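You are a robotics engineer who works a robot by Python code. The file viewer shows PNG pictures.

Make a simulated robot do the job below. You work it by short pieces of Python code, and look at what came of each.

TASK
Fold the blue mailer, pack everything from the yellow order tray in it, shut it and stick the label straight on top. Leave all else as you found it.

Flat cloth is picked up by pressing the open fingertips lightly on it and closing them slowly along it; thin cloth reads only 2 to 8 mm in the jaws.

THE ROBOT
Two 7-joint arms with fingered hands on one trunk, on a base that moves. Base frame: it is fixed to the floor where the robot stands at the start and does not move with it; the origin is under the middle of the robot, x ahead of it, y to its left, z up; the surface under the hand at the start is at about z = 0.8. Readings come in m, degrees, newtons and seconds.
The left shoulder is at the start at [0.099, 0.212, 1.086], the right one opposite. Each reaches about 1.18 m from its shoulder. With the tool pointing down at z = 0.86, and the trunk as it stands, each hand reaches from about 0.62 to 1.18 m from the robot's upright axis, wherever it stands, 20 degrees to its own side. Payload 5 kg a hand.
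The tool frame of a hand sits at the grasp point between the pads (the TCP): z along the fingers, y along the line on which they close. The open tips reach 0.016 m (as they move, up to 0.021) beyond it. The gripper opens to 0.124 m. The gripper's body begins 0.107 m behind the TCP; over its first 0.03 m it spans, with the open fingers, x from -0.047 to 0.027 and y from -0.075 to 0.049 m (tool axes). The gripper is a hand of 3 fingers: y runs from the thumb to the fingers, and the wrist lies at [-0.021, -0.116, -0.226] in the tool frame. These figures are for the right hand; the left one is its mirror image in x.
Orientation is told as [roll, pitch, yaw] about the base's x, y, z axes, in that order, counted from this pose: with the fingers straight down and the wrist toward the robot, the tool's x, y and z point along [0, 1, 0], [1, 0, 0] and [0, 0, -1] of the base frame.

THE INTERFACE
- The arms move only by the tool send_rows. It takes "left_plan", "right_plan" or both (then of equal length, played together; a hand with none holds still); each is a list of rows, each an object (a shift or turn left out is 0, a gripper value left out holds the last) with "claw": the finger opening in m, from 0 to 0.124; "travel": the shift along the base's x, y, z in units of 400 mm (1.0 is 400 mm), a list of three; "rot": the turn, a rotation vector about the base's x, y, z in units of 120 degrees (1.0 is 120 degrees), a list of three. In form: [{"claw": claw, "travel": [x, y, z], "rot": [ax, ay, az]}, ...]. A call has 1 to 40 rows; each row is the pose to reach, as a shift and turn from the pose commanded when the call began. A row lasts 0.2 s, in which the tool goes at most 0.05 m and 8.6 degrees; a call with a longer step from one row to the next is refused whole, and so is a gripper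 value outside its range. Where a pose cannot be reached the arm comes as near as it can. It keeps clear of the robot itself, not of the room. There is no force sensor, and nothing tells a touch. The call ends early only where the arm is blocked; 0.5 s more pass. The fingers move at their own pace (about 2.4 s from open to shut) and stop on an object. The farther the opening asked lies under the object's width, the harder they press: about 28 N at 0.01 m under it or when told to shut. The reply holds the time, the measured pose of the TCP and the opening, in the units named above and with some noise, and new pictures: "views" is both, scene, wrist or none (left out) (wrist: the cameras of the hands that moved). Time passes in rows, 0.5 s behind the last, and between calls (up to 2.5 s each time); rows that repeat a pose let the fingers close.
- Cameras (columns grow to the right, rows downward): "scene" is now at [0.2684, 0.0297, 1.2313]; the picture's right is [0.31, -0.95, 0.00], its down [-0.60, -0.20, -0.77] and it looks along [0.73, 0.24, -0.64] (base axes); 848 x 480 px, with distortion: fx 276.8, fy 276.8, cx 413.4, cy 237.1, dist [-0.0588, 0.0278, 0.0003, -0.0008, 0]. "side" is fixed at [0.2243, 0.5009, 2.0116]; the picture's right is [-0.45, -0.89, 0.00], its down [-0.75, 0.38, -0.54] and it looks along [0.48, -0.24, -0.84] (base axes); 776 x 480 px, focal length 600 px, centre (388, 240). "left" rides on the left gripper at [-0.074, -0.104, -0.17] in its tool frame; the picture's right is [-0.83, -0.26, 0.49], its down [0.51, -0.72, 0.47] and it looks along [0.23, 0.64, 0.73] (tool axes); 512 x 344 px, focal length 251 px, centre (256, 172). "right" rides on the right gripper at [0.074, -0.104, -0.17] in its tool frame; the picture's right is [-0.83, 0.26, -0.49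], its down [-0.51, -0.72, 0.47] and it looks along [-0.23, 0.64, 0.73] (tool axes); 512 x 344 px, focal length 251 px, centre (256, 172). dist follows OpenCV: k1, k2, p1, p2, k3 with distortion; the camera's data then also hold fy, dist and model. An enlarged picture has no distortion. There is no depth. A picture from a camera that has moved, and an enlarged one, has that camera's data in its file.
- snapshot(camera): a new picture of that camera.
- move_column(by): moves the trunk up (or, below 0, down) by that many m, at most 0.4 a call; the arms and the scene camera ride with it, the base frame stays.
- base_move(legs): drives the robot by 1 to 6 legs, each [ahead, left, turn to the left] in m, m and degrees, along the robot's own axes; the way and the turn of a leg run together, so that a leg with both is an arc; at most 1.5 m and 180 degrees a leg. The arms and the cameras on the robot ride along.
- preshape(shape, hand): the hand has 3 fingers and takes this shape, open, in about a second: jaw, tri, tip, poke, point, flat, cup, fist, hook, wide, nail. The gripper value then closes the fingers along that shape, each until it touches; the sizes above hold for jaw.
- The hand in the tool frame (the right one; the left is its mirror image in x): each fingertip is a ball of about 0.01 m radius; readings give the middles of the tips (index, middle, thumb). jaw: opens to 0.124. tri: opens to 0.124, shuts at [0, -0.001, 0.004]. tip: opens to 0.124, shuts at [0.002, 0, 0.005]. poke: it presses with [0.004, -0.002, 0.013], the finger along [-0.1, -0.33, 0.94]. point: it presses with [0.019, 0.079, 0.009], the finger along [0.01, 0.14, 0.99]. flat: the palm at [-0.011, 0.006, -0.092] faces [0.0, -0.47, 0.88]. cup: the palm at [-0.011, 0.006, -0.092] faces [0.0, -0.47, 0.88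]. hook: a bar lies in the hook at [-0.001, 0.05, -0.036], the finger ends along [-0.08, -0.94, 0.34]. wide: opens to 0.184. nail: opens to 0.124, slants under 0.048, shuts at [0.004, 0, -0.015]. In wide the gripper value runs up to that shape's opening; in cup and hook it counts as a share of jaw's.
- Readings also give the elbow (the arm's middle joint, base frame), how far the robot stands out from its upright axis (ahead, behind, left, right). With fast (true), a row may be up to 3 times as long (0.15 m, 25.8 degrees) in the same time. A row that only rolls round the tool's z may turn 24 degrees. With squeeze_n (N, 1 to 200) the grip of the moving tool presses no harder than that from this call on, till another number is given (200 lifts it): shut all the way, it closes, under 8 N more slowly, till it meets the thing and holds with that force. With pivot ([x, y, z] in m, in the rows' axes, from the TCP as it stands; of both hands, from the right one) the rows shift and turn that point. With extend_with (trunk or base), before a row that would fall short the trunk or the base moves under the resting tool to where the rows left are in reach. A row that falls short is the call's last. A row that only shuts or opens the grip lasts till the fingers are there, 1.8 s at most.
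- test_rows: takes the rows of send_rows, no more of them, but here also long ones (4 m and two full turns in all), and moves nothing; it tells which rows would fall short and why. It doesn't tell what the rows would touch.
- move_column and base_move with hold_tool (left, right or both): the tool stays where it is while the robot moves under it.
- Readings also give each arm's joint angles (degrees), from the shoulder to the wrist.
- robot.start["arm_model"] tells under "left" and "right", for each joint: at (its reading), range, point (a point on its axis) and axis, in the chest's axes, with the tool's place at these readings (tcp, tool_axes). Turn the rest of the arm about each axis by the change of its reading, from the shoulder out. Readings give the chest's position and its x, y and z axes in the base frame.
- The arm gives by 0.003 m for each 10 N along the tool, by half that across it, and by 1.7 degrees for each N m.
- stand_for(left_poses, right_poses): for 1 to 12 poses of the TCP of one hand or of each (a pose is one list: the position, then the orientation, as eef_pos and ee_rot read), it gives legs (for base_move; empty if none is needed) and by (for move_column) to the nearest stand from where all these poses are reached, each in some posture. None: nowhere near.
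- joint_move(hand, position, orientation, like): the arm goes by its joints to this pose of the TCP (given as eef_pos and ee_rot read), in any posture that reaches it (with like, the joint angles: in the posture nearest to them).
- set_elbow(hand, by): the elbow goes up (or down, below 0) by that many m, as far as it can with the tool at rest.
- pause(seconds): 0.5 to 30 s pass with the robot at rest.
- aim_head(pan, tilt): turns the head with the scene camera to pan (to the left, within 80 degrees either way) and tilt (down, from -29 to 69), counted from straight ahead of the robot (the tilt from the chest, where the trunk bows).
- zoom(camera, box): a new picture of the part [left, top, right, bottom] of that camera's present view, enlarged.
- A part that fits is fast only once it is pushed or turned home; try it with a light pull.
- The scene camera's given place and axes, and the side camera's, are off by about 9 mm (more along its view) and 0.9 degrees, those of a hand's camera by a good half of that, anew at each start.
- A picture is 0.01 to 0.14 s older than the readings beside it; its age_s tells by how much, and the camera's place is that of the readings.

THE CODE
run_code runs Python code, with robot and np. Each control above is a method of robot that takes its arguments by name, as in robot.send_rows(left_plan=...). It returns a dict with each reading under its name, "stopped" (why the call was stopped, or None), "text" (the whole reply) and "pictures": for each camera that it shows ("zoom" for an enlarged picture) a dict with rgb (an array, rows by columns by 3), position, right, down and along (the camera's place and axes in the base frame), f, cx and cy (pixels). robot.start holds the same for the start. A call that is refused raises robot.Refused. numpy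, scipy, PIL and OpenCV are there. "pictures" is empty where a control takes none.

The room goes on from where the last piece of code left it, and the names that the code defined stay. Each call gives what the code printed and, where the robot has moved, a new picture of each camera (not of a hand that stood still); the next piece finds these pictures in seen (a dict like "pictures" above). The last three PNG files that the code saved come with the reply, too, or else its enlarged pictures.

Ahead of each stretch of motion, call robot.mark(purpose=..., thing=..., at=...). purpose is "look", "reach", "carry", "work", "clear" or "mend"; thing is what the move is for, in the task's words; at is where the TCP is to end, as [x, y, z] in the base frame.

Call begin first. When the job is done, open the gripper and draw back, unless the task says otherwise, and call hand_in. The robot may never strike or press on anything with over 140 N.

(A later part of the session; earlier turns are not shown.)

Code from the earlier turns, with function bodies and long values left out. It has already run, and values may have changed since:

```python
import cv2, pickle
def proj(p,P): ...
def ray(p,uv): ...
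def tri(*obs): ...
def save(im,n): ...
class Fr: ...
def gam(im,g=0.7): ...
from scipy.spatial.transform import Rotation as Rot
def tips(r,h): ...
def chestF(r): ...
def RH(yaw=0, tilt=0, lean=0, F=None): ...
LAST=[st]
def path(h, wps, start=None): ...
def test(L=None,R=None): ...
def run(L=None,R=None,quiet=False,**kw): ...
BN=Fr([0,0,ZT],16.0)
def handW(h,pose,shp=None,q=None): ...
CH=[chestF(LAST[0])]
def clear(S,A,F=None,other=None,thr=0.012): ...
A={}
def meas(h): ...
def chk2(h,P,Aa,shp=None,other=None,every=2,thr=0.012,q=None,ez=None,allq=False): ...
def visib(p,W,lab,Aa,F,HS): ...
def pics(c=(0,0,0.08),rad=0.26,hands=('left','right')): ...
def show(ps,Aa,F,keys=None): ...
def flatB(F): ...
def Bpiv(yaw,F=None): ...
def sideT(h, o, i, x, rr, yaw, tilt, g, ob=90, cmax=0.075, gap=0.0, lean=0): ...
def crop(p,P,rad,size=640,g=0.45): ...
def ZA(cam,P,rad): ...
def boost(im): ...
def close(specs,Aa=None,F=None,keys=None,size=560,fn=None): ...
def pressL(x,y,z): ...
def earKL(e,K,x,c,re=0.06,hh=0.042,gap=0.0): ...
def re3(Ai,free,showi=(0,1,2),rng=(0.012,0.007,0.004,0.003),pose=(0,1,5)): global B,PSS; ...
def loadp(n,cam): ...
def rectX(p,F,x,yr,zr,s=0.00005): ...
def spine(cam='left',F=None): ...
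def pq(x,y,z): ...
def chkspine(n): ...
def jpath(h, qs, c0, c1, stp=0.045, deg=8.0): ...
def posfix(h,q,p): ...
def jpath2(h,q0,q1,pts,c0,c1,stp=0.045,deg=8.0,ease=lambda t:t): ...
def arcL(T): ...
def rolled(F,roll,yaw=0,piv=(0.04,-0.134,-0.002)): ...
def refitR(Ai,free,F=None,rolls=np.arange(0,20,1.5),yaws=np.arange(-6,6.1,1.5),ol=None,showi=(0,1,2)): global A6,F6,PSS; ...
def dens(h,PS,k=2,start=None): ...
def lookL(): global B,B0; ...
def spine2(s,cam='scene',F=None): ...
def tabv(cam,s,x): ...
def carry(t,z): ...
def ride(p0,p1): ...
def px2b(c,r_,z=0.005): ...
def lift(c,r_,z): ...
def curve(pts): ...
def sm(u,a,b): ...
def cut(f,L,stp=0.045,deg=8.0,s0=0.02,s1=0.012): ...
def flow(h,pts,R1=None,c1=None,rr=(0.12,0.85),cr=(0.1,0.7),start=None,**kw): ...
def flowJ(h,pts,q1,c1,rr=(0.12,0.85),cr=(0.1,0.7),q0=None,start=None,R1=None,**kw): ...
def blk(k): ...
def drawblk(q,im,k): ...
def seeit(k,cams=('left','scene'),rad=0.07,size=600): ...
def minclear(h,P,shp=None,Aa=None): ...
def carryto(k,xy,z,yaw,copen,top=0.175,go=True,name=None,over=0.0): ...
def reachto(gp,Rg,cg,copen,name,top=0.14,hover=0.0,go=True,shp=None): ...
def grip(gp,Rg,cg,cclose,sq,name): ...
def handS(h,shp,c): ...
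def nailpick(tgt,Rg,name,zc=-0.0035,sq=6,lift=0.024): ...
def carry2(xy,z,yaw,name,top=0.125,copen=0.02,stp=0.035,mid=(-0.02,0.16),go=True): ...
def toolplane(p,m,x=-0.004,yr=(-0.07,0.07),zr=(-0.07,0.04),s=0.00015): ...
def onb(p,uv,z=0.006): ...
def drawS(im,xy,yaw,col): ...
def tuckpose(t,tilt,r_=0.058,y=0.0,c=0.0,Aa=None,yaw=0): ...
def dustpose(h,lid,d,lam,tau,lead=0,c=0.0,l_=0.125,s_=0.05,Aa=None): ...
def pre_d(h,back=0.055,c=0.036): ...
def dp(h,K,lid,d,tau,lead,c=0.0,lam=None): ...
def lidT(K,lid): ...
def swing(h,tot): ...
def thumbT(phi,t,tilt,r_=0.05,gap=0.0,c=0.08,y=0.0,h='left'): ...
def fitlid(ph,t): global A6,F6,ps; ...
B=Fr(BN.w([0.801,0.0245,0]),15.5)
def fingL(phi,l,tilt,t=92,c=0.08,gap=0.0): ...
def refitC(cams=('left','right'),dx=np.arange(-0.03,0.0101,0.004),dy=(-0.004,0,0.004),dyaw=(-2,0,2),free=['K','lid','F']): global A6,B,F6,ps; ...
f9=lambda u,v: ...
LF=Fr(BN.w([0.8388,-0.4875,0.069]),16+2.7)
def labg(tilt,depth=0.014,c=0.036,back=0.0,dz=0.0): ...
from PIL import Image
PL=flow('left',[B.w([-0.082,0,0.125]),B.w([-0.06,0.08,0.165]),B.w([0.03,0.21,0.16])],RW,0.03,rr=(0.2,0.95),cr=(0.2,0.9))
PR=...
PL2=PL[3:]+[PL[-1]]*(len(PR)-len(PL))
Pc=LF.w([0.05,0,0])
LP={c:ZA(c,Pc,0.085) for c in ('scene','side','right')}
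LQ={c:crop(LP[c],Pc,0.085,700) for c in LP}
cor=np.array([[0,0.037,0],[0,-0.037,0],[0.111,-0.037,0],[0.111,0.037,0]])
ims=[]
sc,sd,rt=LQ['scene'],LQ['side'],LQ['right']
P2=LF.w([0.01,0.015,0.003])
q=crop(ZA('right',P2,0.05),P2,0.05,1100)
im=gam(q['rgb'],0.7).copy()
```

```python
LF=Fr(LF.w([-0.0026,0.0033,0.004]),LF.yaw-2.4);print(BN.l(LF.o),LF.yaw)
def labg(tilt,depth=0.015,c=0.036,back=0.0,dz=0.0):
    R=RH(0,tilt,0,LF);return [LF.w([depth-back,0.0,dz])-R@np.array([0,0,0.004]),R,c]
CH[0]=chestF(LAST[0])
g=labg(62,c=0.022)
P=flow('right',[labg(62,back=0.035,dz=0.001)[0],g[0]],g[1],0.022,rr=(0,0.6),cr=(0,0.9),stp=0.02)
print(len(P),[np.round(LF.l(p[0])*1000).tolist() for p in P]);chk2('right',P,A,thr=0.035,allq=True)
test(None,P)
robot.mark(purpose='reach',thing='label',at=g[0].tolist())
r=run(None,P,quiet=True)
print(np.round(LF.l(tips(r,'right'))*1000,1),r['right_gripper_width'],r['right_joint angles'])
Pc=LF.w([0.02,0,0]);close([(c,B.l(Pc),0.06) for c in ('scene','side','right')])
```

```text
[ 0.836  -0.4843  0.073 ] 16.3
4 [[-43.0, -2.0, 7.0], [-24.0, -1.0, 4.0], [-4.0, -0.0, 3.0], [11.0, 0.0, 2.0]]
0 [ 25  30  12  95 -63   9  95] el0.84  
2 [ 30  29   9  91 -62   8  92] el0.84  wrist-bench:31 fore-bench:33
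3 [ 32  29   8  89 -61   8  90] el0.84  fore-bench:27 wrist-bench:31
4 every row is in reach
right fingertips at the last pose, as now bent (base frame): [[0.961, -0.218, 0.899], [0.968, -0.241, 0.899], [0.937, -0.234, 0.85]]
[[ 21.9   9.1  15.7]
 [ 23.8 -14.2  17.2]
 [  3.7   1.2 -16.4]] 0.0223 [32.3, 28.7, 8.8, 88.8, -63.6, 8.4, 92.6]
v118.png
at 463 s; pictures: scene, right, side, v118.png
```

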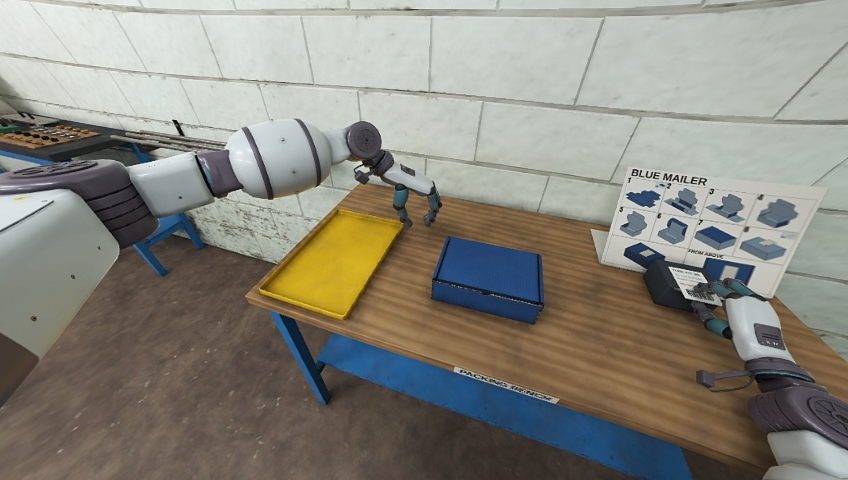

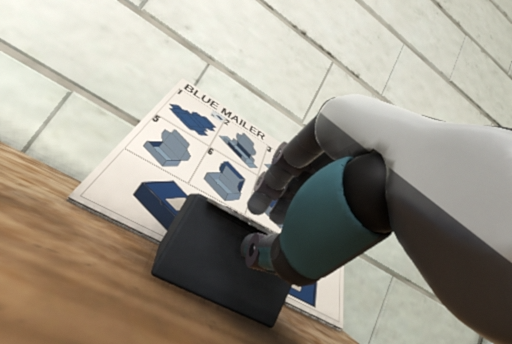

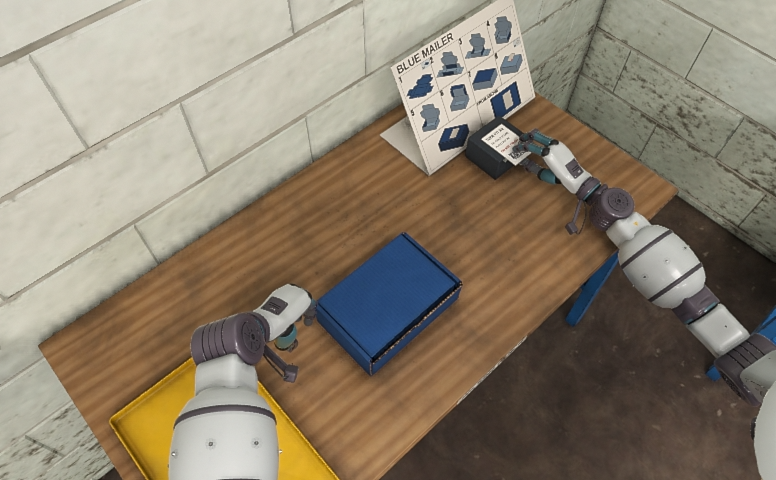

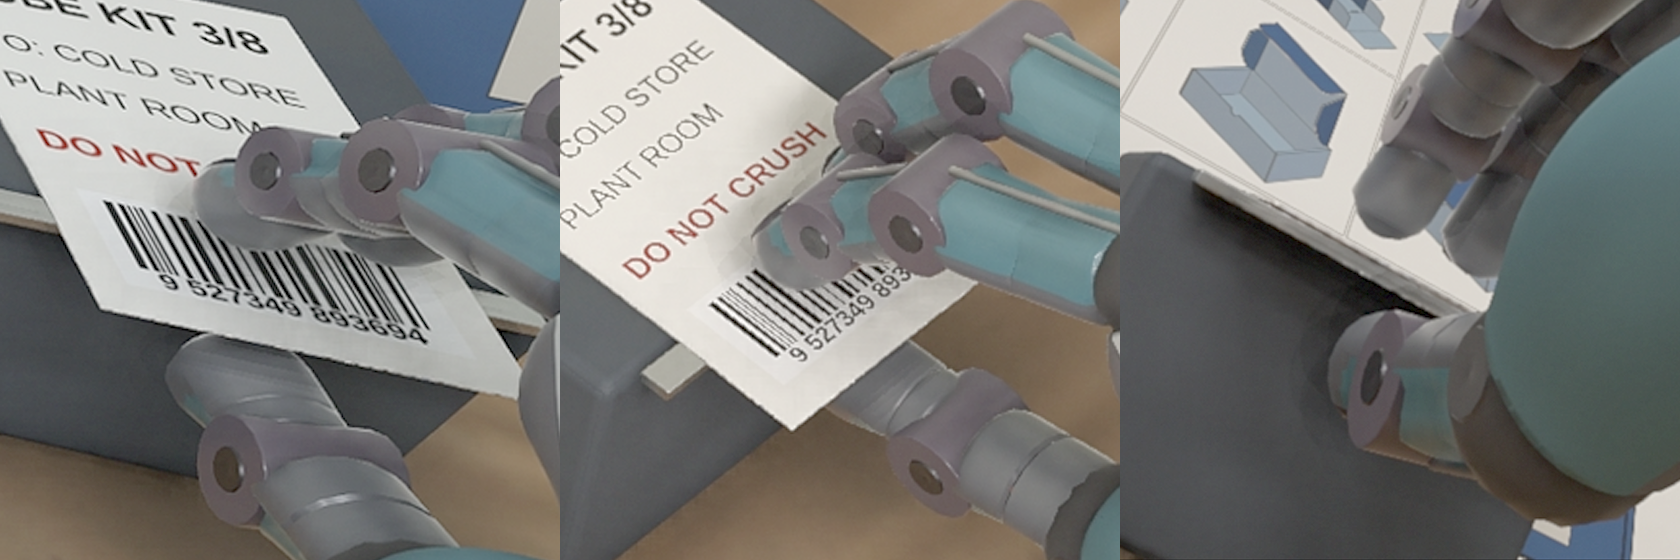

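```python
g=labg(62,depth=0.017,c=0.0)
robot.mark(purpose='reach',thing='label',at=g[0].tolist())
r=run(None,[[g[0],g[1],0.008],g,g,g],quiet=True,squeeze_n=10)
print(np.round(LF.l(tips(r,'right'))*1000,1),r['right_gripper_width'],np.round(np.array(r['right_fingertips'])*1000,1),LF.l(r['right_eef_pos']))
Pc=LF.w([0.04,0,0]);close([(c,B.l(Pc),0.085) for c in ('scene','side','right')])
```

```text
[[ 23.   10.5  11.1]
 [ 21.5 -13.5  12.2]
 [ 11.8   1.9  -4.6]] 0.0001 [[  8.    9.9   6.2]
 [-16.   10.2   4.2]
 [ -0.6  -9.2   3.5]] [0.013  0.0025 0.0052]
v119.png
at 465 s; pictures: scene, right, side, v119.png
```

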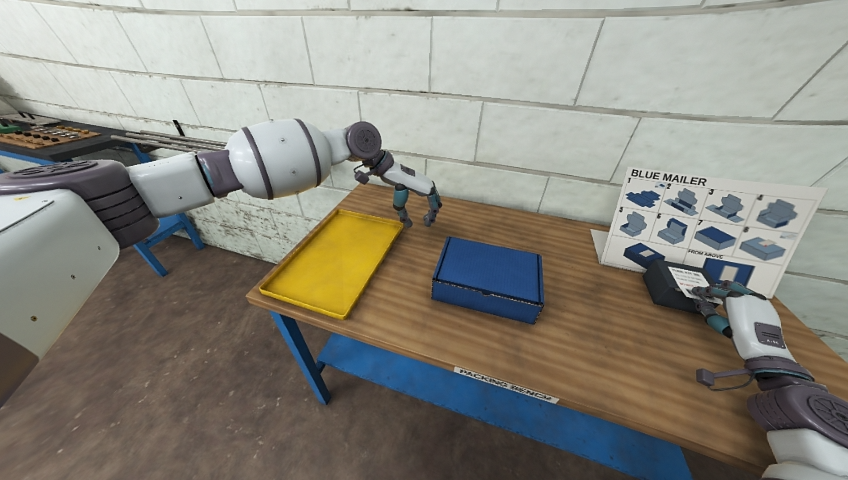

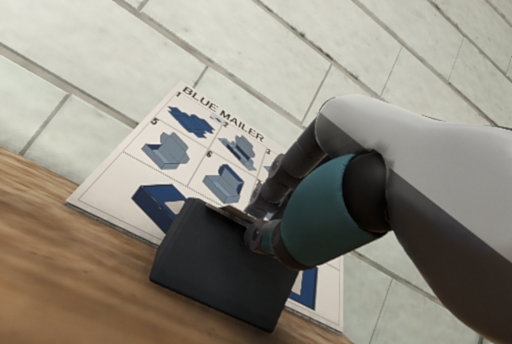

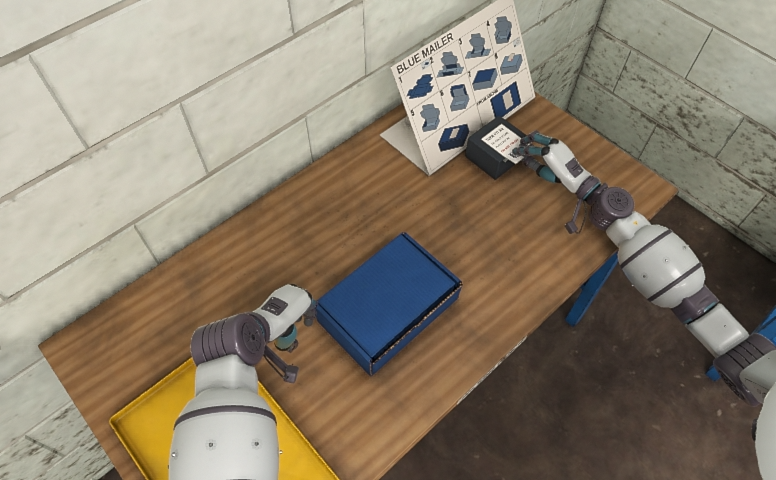

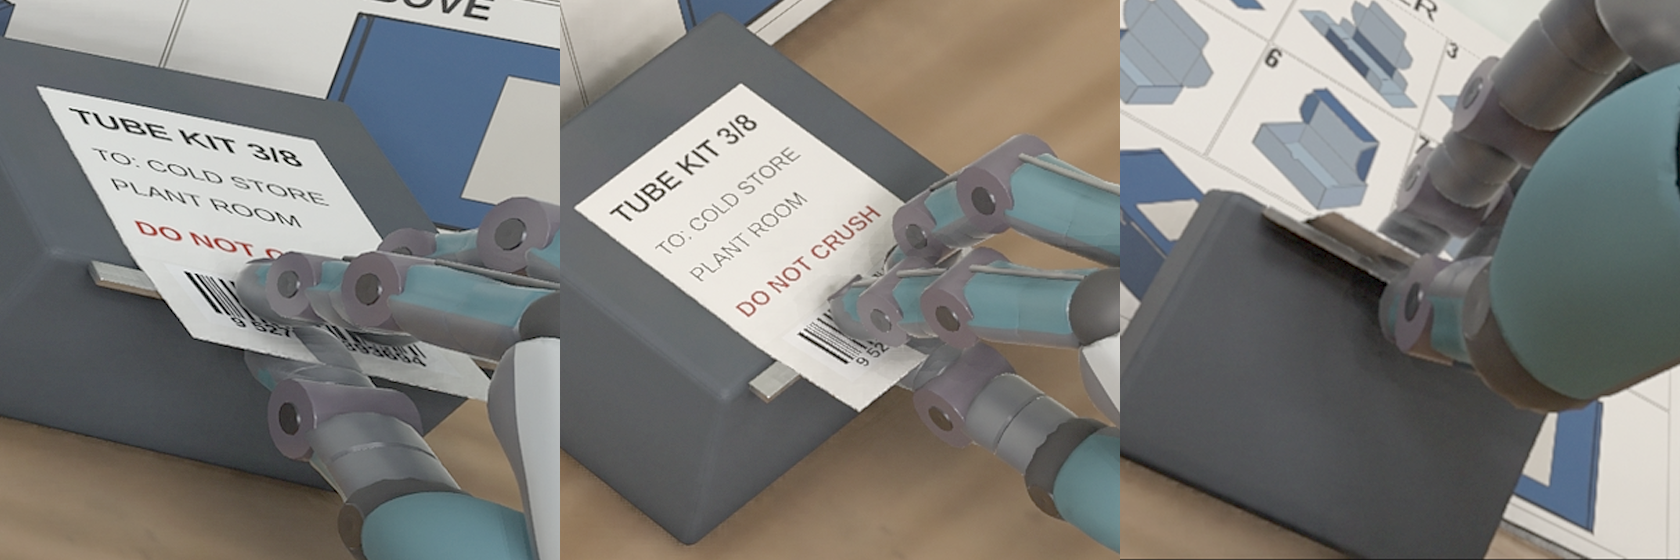

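```python
g1=labg(62,depth=0.017,c=0.0,back=0.001,dz=0.022)
robot.mark(purpose='work',thing='label',at=g1[0].tolist())
r=run(None,path('right',[(g1[0],g1[1],0.0,0.006)]),quiet=True)
print(np.round(LF.l(tips(r,'right'))*1000,1),r['right_gripper_width'],np.round(np.array(r['right_fingertips'])*1000,1),LF.l(r['right_eef_pos']),LF.l(g1[0]))
Pc=LF.w([0.04,0,0]);close([(c,B.l(Pc),0.085) for c in ('scene','side','right')])
```

```text
[[ 19.2  10.4  26.6]
 [ 19.1 -13.1  29.7]
 [ 10.3   3.   15. ]] 0.0001 [[  7.8   6.1   5.7]
 [-15.7   8.8   4.1]
 [  0.4  -8.3   3.3]] [0.0113 0.0025 0.0239] [ 0.0125 -0.      0.0239]
v120.png
at 466 s; pictures: scene, right, side, v120.png
```

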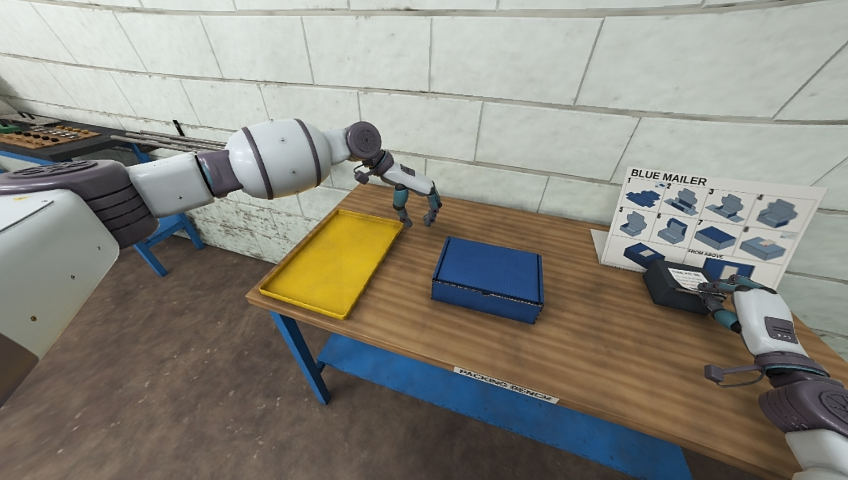

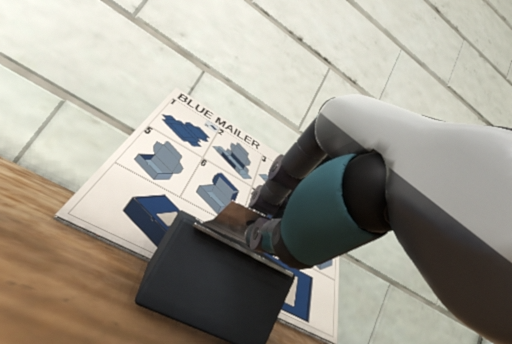

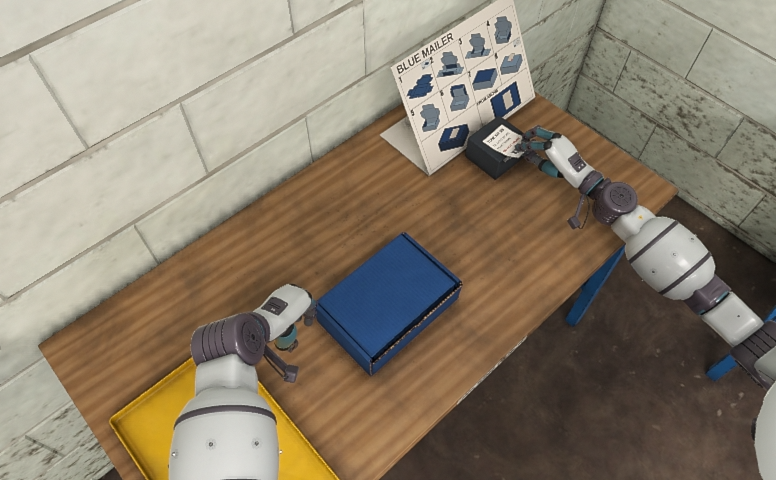

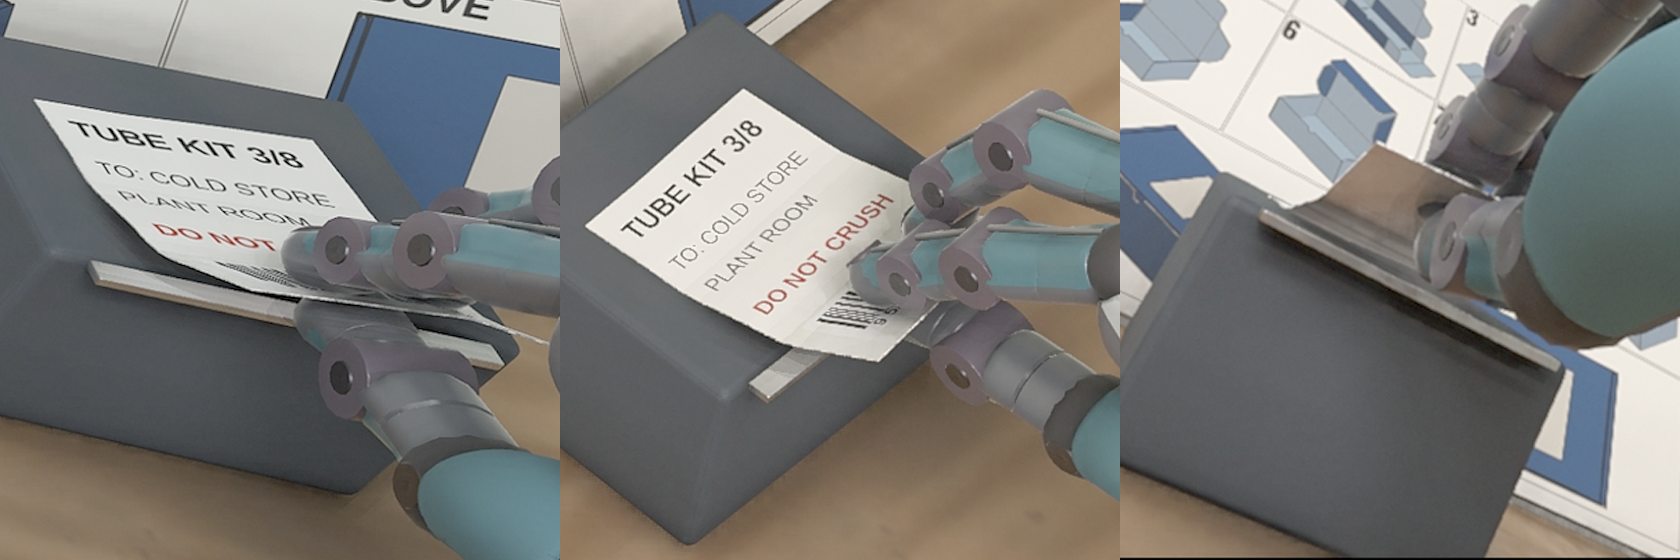

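```python
CH[0]=chestF(LAST[0])
R1=RH(0,74,0,B)
pts=[labg(62,depth=0.017,back=0.005,dz=0.075)[0],labg(62,depth=0.017,back=0.03,dz=0.125)[0]+LF.d([0,0.02,0]),B.w([-0.05,-0.25,0.21]),B.w([-0.075,0.0,0.19])]
PC=flow('right',pts,R1,0.0,rr=(0.05,0.6),stp=0.035)
print(len(PC),[np.round(B.l(p[0])*1000).tolist() for p in PC]);chk2('right',PC,A,thr=0.035,allq=True,every=3)
test(None,PC)
robot.mark(purpose='carry',thing='label',at=PC[-1][0].tolist())
r=run(None,PC[:5],quiet=True)
print(r['right_gripper_width'],np.round(np.array(r['right_fingertips'])*1000,1),LF.l(r['right_eef_pos']))
Pc=np.array(r['right_eef_pos'])+LF.d([0.025,0,-0.03]);close([(c,B.l(Pc),0.085) for c in ('scene','side','right')])
```

```text
19 [[57.0, -510.0, 124.0], [51.0, -506.0, 156.0], [38.0, -493.0, 184.0], [25.0, -465.0, 195.0], [13.0, -434.0, 200.0], [2.0, -402.0, 203.0], [-9.0, -371.0, 205.0], [-19.0, -339.0, 206.0], [-28.0, -306.0, 206.0], [-35.0, -274.0, 205.0], [-42.0, -241.0, 205.0], [-48.0, -208.0, 203.0], [-53.0, -175.0, 202.0], [-58.0, -142.0, 200.0], [-63.0, -109.0, 198.0], [-67.0, -75.0, 196.0], [-71.0, -42.0, 193.0], [-73.0, -15.0, 191.0], [-75.0, 0.0, 190.0]]
0 [ 32  40   0  94 -59  -2  99] el0.89  
3 [ 28  48  -3 106 -49 -14  95] el0.93  
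6 [ 26  40  -5 116 -53 -19  89] el0.88  
9 [ 25  30  -9 121 -61 -21  84] el0.83  
12 [ 26  22 -17 123 -65 -26  78] el0.80  
15 [ 27  15 -26 123 -72 -31  74] el0.79  
18 [ 30  11 -35 120 -78 -36  74] el0.78  
19 every row is in reach
right fingertips at the last pose, as now bent (base frame): [[0.673, 0.228, 0.996], [0.679, 0.205, 0.999], [0.669, 0.219, 0.983]]
0.0001 [[  7.8   6.1   5.7]
 [-15.7   8.8   4.1]
 [  0.4  -8.3   3.3]] [-0.0393  0.0805  0.1265]
v121.png
at 467 s; pictures: scene, right, side, v121.png
```

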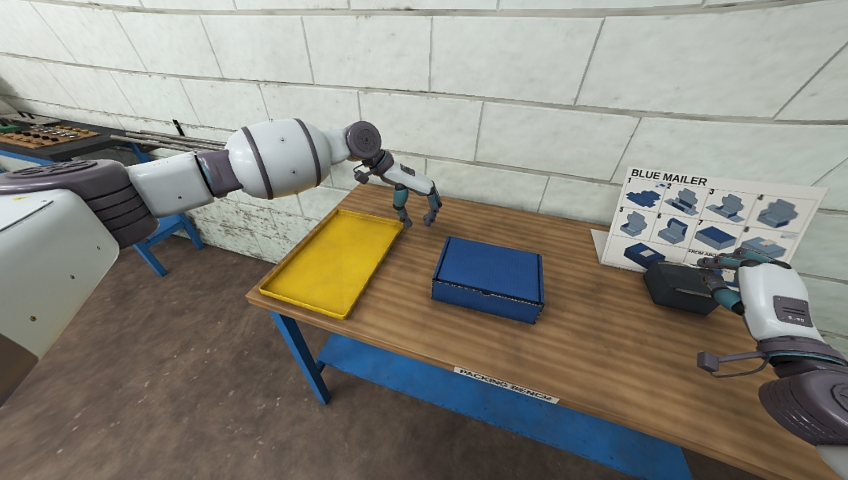

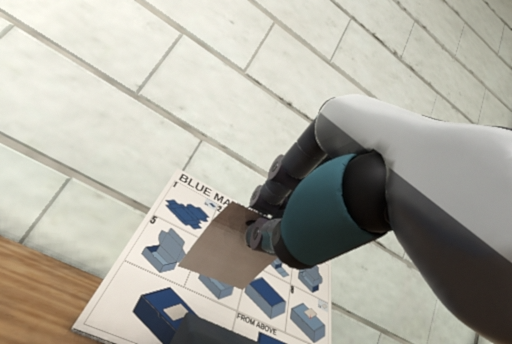

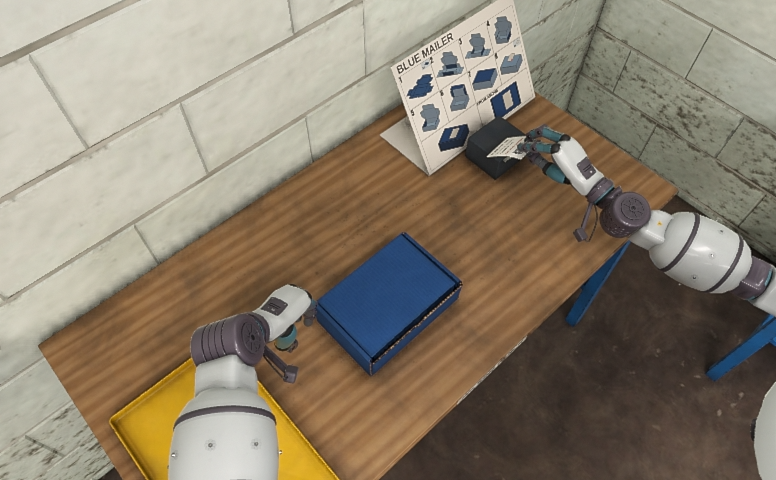

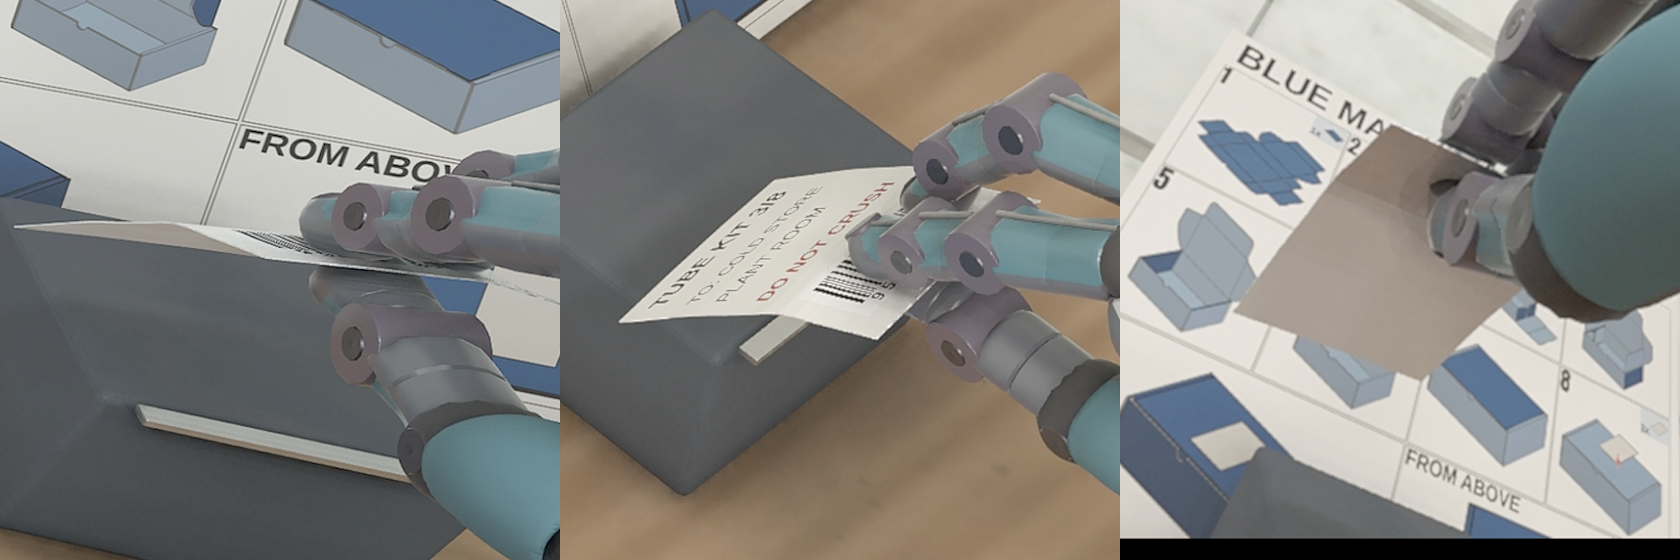

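```python
r=run(None,PC[5:])
Pc=np.array(r['right_eef_pos'])+B.d([0.035,0,-0.025])
LP={c:ZA(c,Pc,0.085) for c in ('scene','side','right','left')}
LQ={c:crop(LP[c],Pc,0.085,800) for c in LP}
ims=[gam(LQ[c]['rgb'],0.7) for c in LQ]
Image.fromarray(np.vstack([np.hstack(ims[:2]),np.hstack(ims[2:])])).save('lab3.png')
```

```text
t 470.8
  left box [ 29.9 209.9 160.1] err [-0.4 -0.1  0.1] 0.1deg w 0.0294 q [104.  53. -81.  89. 106. -53. -37.] el [0.21 0.68 1.19]
     tips [[33.0, 182.6, 157.6], [54.2, 193.5, 157.6], [19.0, 233.3, 153.3]] tool [[-8.8, 25.7, 4.8], [15.0, 24.9, 4.7], [0.1, -26.3, 4.5]]
  right box [-75.6   2.6 190.3] err [-0.6  2.6  0.3] 0.5deg w 0.0001 q [ 32.  13. -38. 120. -77. -40.  75.] el [ 0.22 -0.23  0.79]
     tips [[-68.5, 10.4, 194.6], [-69.1, -13.1, 197.6], [-75.2, 3.0, 180.8]] tool [[7.8, 6.1, 5.7], [-15.7, 8.8, 4.1], [0.4, -9.0, 3.0]]
at 471 s; pictures: scene, right, side, lab3.png
```

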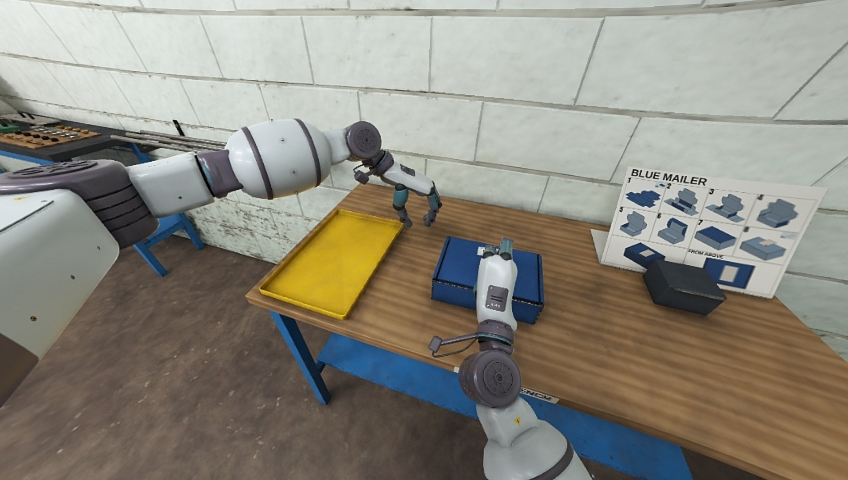

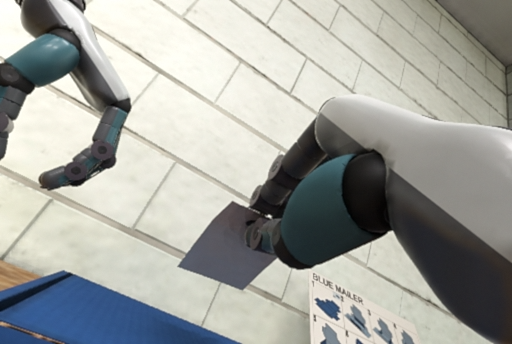

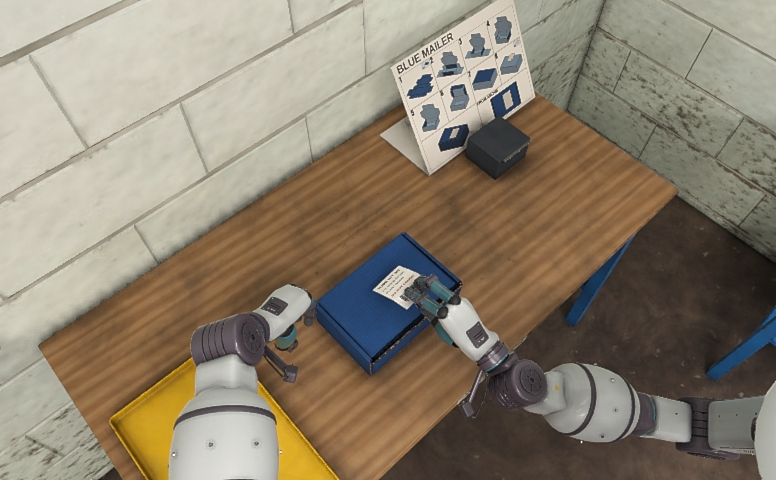

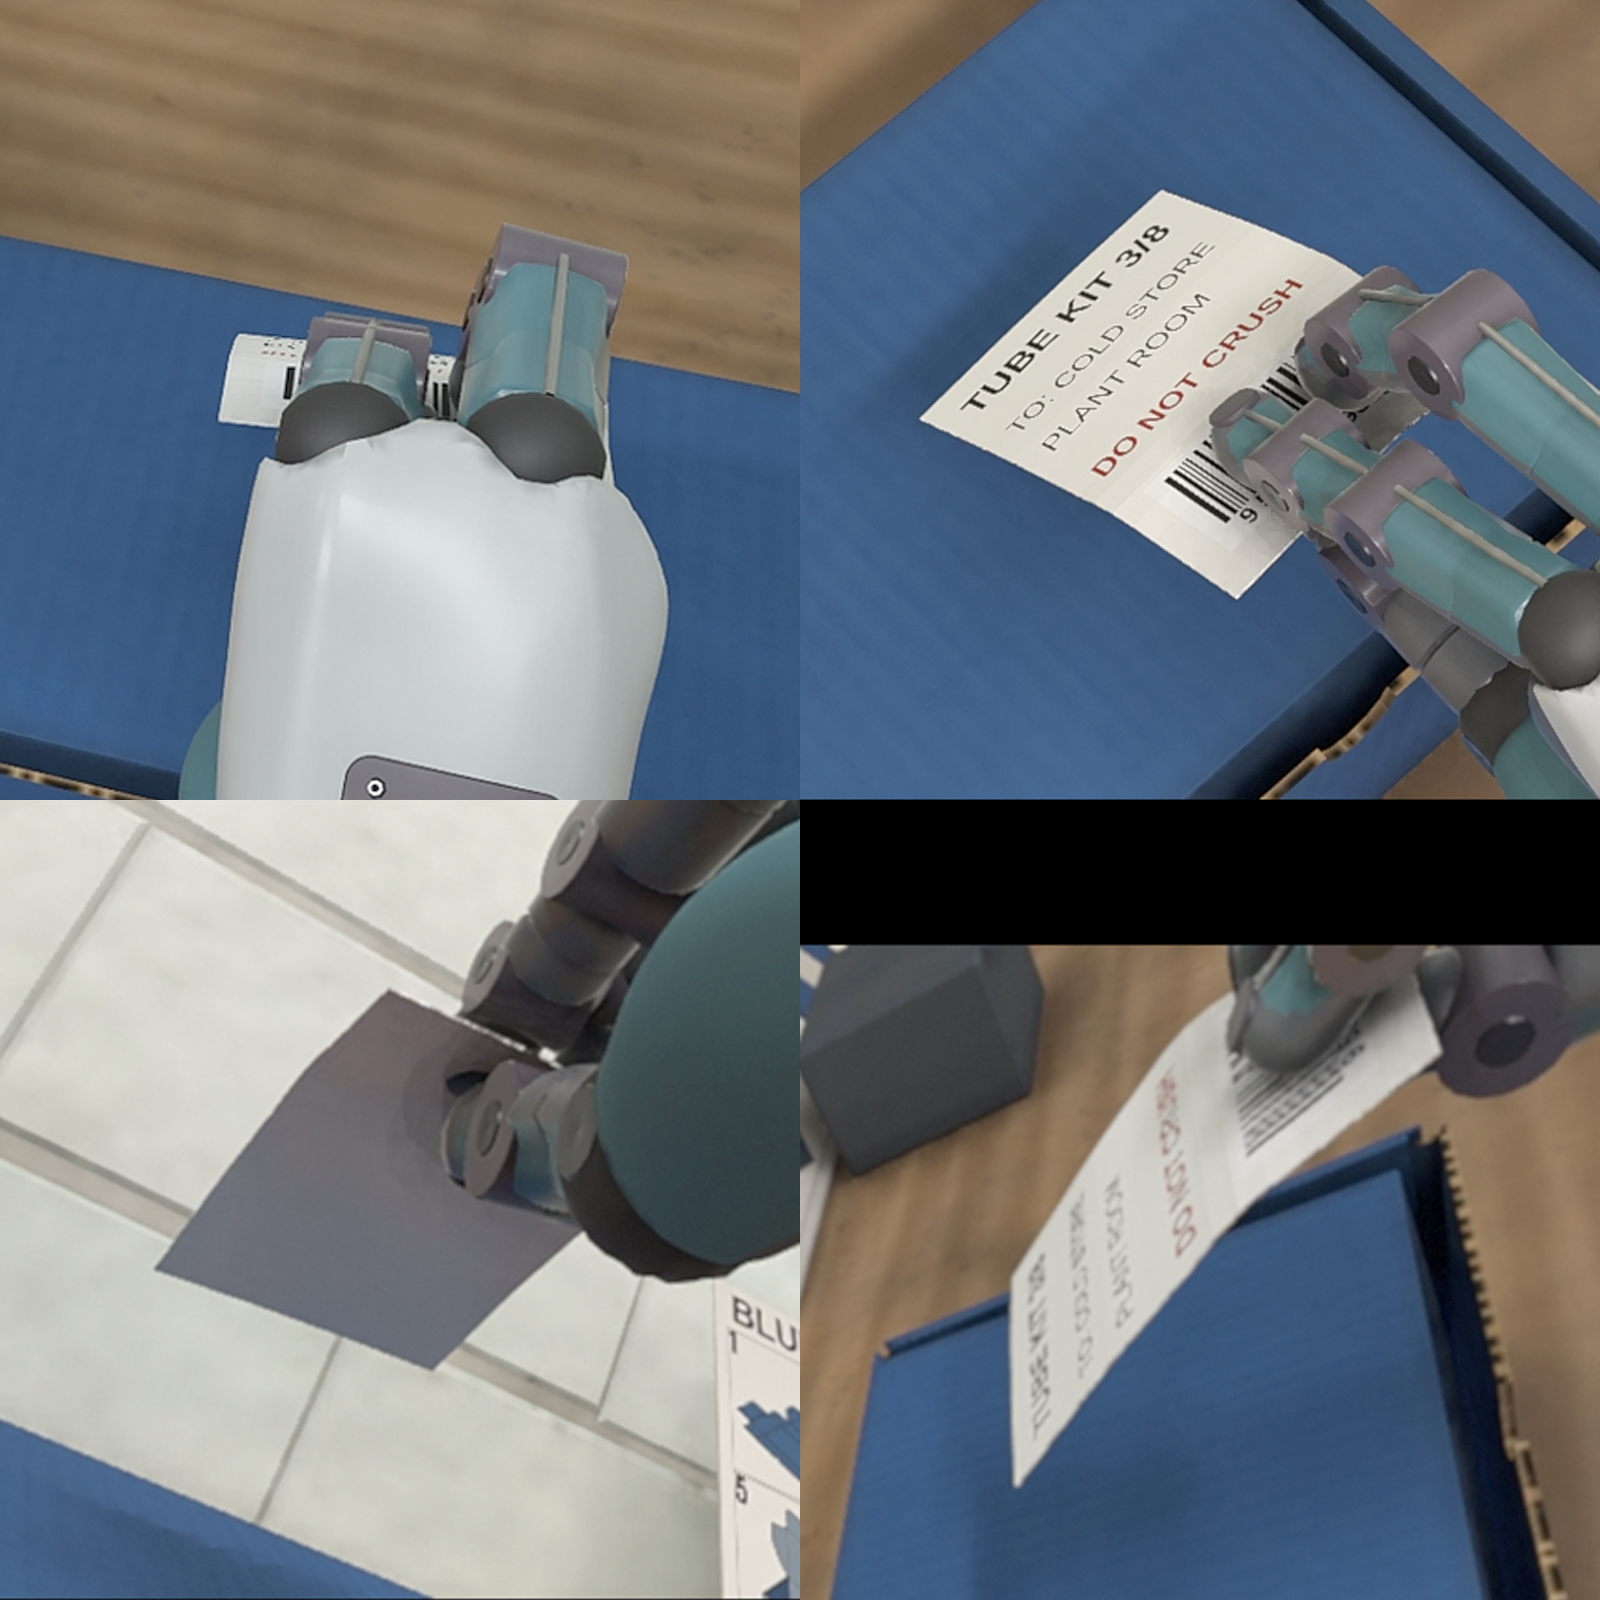

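```python
sc,sd,rt,lf=[LQ[c] for c in ('scene','side','right','left')]
m=meas('right');LC={}
for n,obs in (('NL',[(sc,(218,422)),(sd,(437,599)),(rt,(389,190)),(lf,(642,255))]),('FL',[(sd,(120,418)),(rt,(155,470)),(lf,(218,688))]),('FR',[(sd,(362,190)),(rt,(433,571)),(lf,(211,475))]),('KL',[(sd,(315,515)),(rt,(300,272)),(lf,(450,400))])):
    X,e=tri(*obs);LC[n]=X;print(n,np.round(B.l(X)*1000,1),'tool',np.round((X-m[0])@m[1]*1000,1),np.round(np.array(e)*1000,1))
    X,e=tri(*[o for o in obs if o[0] is not lf]);print('   no left',np.round(B.l(X)*1000,1),np.round(np.array(e)*1000,1))
w=B.l(LC['FL'])-B.l(LC['FR']);print('width',np.linalg.norm(w),'yaw',-np.degrees(np.arctan2(w[0],w[1])),'roll',np.degrees(np.arcsin(w[2]/np.linalg.norm(w))))
for a,b in (('NL','KL'),('KL','FL'),('NL','FL')):
    d=B.l(LC[b])-B.l(LC[a]);print(a,b,np.linalg.norm(d),np.degrees(np.arctan2(-d[2],np.hypot(*d[:2]))),np.degrees(np.arctan2(d[1],d[0])),'dot w',np.degrees(np.arcsin(d@w/np.linalg.norm(d)/np.linalg.norm(w))))
```

```text
NL [-87.6  37.1 190.8] tool [ 34.7  -2.8 -11.4] [1.3 1.3 1.8 1.5]
   no left [-87.7  37.3 190. ] [1.  0.9 1.9]
FL [ 10.7  35.6 132.3] tool [ 32.3 -31.5  99.3] [2.  1.4 1.2]
   no left [ 10.1  35.8 131.8] [1.6 1.6]
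FR [ 13.4 -40.3 139.3] tool [-43.6 -24.3  99.3] [2.3 1.6 2.5]
   no left [ 12.5 -39.8 138. ] [1.4 1.4]
KL [-52.8  37.1 178.3] tool [34.4 -5.  25.5] [1.9 1.6 2.4]
   no left [-52.1  37.4 176.7] [1. 1.]
width 0.07623621444510148 yaw 2.0223360698145587 roll -5.233753100057566
NL KL 0.03704133108675741 19.620710895857215 -0.056394627034517225 dot w -0.19443106398978474
KL FL 0.07839734872437394 35.93534489041455 -1.3687035624018555 dot w 0.3346619028451117
NL FL 0.11441618881115062 30.71922958687136 -0.9032394627560348 dot w 0.16636205128867837
at 471 s; pictures: none, as the robot has not moved
```

```python
def edgefit(q,a,b,w=9,n=40,ch=None,t0=0.08,t1=0.92):
    a=np.array(a,float);b=np.array(b,float);d=(b-a)/np.linalg.norm(b-a);nn=np.array([-d[1],d[0]])
    g=cv2.GaussianBlur(q['rgb'].astype(np.float32)[:,:,0] if ch is None else ch,(0,0),1.2)
    ss=np.arange(-w,w+0.01,0.25);pts=[]
    for t in np.linspace(t0,t1,n):
        c=a+(b-a)*t;uv=(c[None]+ss[:,None]*nn[None]).astype(np.float32)
        v=cv2.remap(g,uv[:,0][None]-0.5,uv[:,1][None]-0.5,cv2.INTER_LINEAR)[0];k=np.abs(np.gradient(v));k=np.maximum(k-0.5*k.max(),0)
        pts.append((t,(k*ss).sum()/k.sum()))
    pts=np.array(pts);co=np.polyfit(pts[:,0],pts[:,1],1);res=pts[:,1]-np.polyval(co,pts[:,0]);ok=np.abs(res)<2.5*res.std()+0.1;co=np.polyfit(pts[ok,0],pts[ok,1],1)
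    return a+nn*co[1],b+nn*(co[0]+co[1]),res.std()
Ns=[]
for nm,q,a,b in (('side',sd,(120,418),(362,190)),('right',rt,(155,470),(433,571)),('left',lf,(218,688),(211,475))):
    a,b,s=edgefit(q,a,b);n=np.cross(ray(q,a)[1],ray(q,b)[1]);n/=np.linalg.norm(n);Ns.append(n);print(nm,np.round(a,1),np.round(b,1),round(s,2),np.round(n@B.R,3))
Ns=np.array(Ns);w=np.linalg.svd(Ns)[2][-1];w*=np.sign(w@B.R[:,1]);wb=w@B.R
print('yaw',-np.degrees(np.arctan2(wb[0],wb[1])),'roll',np.degrees(np.arcsin(wb[2])),'res',np.degrees(Ns@w))
WT=m[1].T@w;ET=m[1].T@((LC['FL']+LC['FR'])/2-m[0]);print(WT,ET)
def Rlab(tilt):
    R=RH(0,tilt,0,B);a=R@WT;b=B.R[:,1];ax=np.cross(a,b);return Rot.from_rotvec(ax/np.linalg.norm(ax)*np.arcsin(np.linalg.norm(ax))).as_matrix()@R
for t in (58,62,66,70,74):
    R=Rlab(t);print(t,'edge-TCP',np.round((R@ET)@B.R*1000,1))
    for z in (0.100,0.105,0.11):
        print('    ',z,clear(handW('right',[B.w([-0.031,0.005,z]),R,0.0]),A,thr=0.015),'| open',clear(handW('right',[B.w([-0.031,0.005,z]),R,0.012]),A,thr=0.006))
```

```text
side [119.  416.9] [360.5 188.4] 0.51 [-0.935 -0.064 -0.348]
right [155.4 468.9] [433.3 570.3] 0.46 [-0.03  -0.08  -0.996]
left [213.3 688.2] [209.5 475. ] 0.59 [-0.93  -0.067 -0.361]
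yaw 2.304460865895004 roll -4.517053458219972 res [ 0.0677  0.001  -0.0681]
[ 0.9964 -0.0846 -0.0088] [-0.0056 -0.0279  0.0993]
58 edge-TCP [ 69.2  -4.1 -76.6]
     0.1 thumb-lid:1 thumb2-lid:11 thumb2-F:12 thumb2-tuck:14 | open thumb-lid:-1
     0.105 thumb-lid:6 | open thumb-lid:1
     0.11 thumb-lid:11 | open 
62 edge-TCP [ 74.4  -4.1 -71.6]
     0.1 thumb-lid:1 thumb2-F:9 thumb2-lid:9 thumb2-tuck:12 thumb-tuck:15 | open thumb-lid:-1 thumb2-lid:5 thumb2-F:6
     0.105 thumb-lid:6 thumb2-F:13 thumb2-lid:14 | open thumb-lid:1
     0.11 thumb-lid:11 | open thumb-lid:6
66 edge-TCP [ 79.2  -4.1 -66.2]
     0.1 thumb-lid:1 thumb2-F:5 thumb2-lid:7 thumb2-tuck:9 thumb-tuck:14 | open thumb-lid:-1 thumb2-F:2 thumb2-lid:3 thumb2-tuck:6
     0.105 thumb-lid:6 thumb2-F:10 thumb2-lid:12 thumb2-tuck:14 | open thumb-lid:1
     0.11 thumb-lid:11 thumb2-F:15 | open thumb-lid:6
70 edge-TCP [ 83.6  -4.1 -60.5]
     0.1 thumb2-F:1 thumb-lid:2 thumb2-lid:5 thumb2-tuck:6 thumb-tuck:13 | open thumb2-F:-2 thumb-lid:-1 thumb2-lid:1 thumb2-tuck:3
     0.105 thumb2-F:6 thumb-lid:7 thumb2-lid:10 thumb2-tuck:11 | open thumb-lid:1 thumb2-F:3
     0.11 thumb2-F:11 thumb-lid:12 | open 
74 edge-TCP [ 87.6  -4.1 -54.6]
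     0.1 thumb2-F:-3 thumb-lid:2 thumb2-lid:3 thumb2-tuck:4 wrist-bench:12 thumb-tuck:12 | open thumb2-F:-6 thumb-lid:-1 thumb2-lid:-1 thumb2-tuck:0
     0.105 thumb2-F:2 thumb-lid:7 thumb2-lid:8 thumb2-tuck:9 | open thumb2-F:-1 thumb-lid:1 thumb2-lid:4 thumb2-tuck:5
     0.11 thumb2-F:7 thumb-lid:12 thumb2-lid:13 thumb2-tuck:14 | open thumb2-F:4
at 471 s; pictures: none, as the robot has not moved
```

```python
CH[0]=chestF(LAST[0]);RP=Rlab(70)
p1=B.w([-0.0176,0.0015,0.148])
P=flow('right',[B.w([-0.035,0.001,0.178]),p1],RP,0.0,rr=(0,0.8),stp=0.022)
print(len(P));chk2('right',P,A,thr=0.025,allq=True)
robot.mark(purpose='carry',thing='label',at=p1.tolist())
r=run(None,P)
Pc=B.w([0.03,0,0.11])
LP={c:ZA(c,Pc,0.11) for c in ('side','right','left')}
LQ={c:crop(LP[c],Pc,0.11,760) for c in LP}
m=meas('right');E=m[0]+m[1]@ET;w=m[1]@WT;print('edge',np.round(B.l(E)*1000,1),w@B.R)
ims=[]
for c,q in LQ.items():
    im=gam(q['rgb'],0.7).copy()
    for uv in proj(q,np.array([E+w*0.038,E-w*0.038])): cv2.circle(im,tuple(np.round(uv).astype(int)),5,(255,0,0),1)
    print(c,np.round(proj(q,np.array([E+w*0.038,E-w*0.038]))).tolist())
    cv2.polylines(im,[np.round(proj(q,B.w(np.array([[0.066,0.038,0.080],[0.066,-0.038,0.080],[-0.048,-0.038,0.0765],[-0.048,0.038,0.0765]])))).astype(np.int32)],True,(0,255,0),1)
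    ims.append(im)
Image.fromarray(np.hstack(ims)).save('lab4.png')
```

```text
4
0 [ 34  13 -37 118 -76 -41  76] el0.79  
2 [ 36  12 -38 113 -74 -43  79] el0.79  
3 [ 37  12 -38 111 -76 -44  82] el0.79  
t 472.1
  left box [ 30.1 209.7 160. ] err [-0.2 -0.4  0. ] 0.1deg w 0.0294 q [104.  53. -81.  89. 106. -53. -37.] el [0.21 0.68 1.19]
     tips [[33.2, 182.4, 157.5], [54.4, 193.2, 157.5], [19.2, 233.1, 153.2]] tool [[-8.8, 25.7, 4.8], [15.0, 24.9, 4.7], [0.1, -26.3, 4.5]]
  right box [-16.6   2.6 145.9] err [ 1.   1.1 -2.1] 0.3deg w 0.0001 q [ 37.  12. -38. 110. -76. -44.  82.] el [ 0.26 -0.21  0.79]
     tips [[-8.9, 9.7, 150.3], [-10.4, -13.9, 151.5], [-16.8, 3.7, 136.5]] tool [[7.8, 6.1, 5.7], [-15.7, 8.8, 4.1], [0.4, -9.0, 3.0]]
edge [67.  -1.5 85.3] [0.0021 1.     0.0045]
side [[204.0, 414.0], [393.0, 262.0]]
right [[207.0, 402.0], [421.0, 478.0]]
left [[289.0, 558.0], [314.0, 389.0]]
at 472 s; pictures: scene, right, side
```

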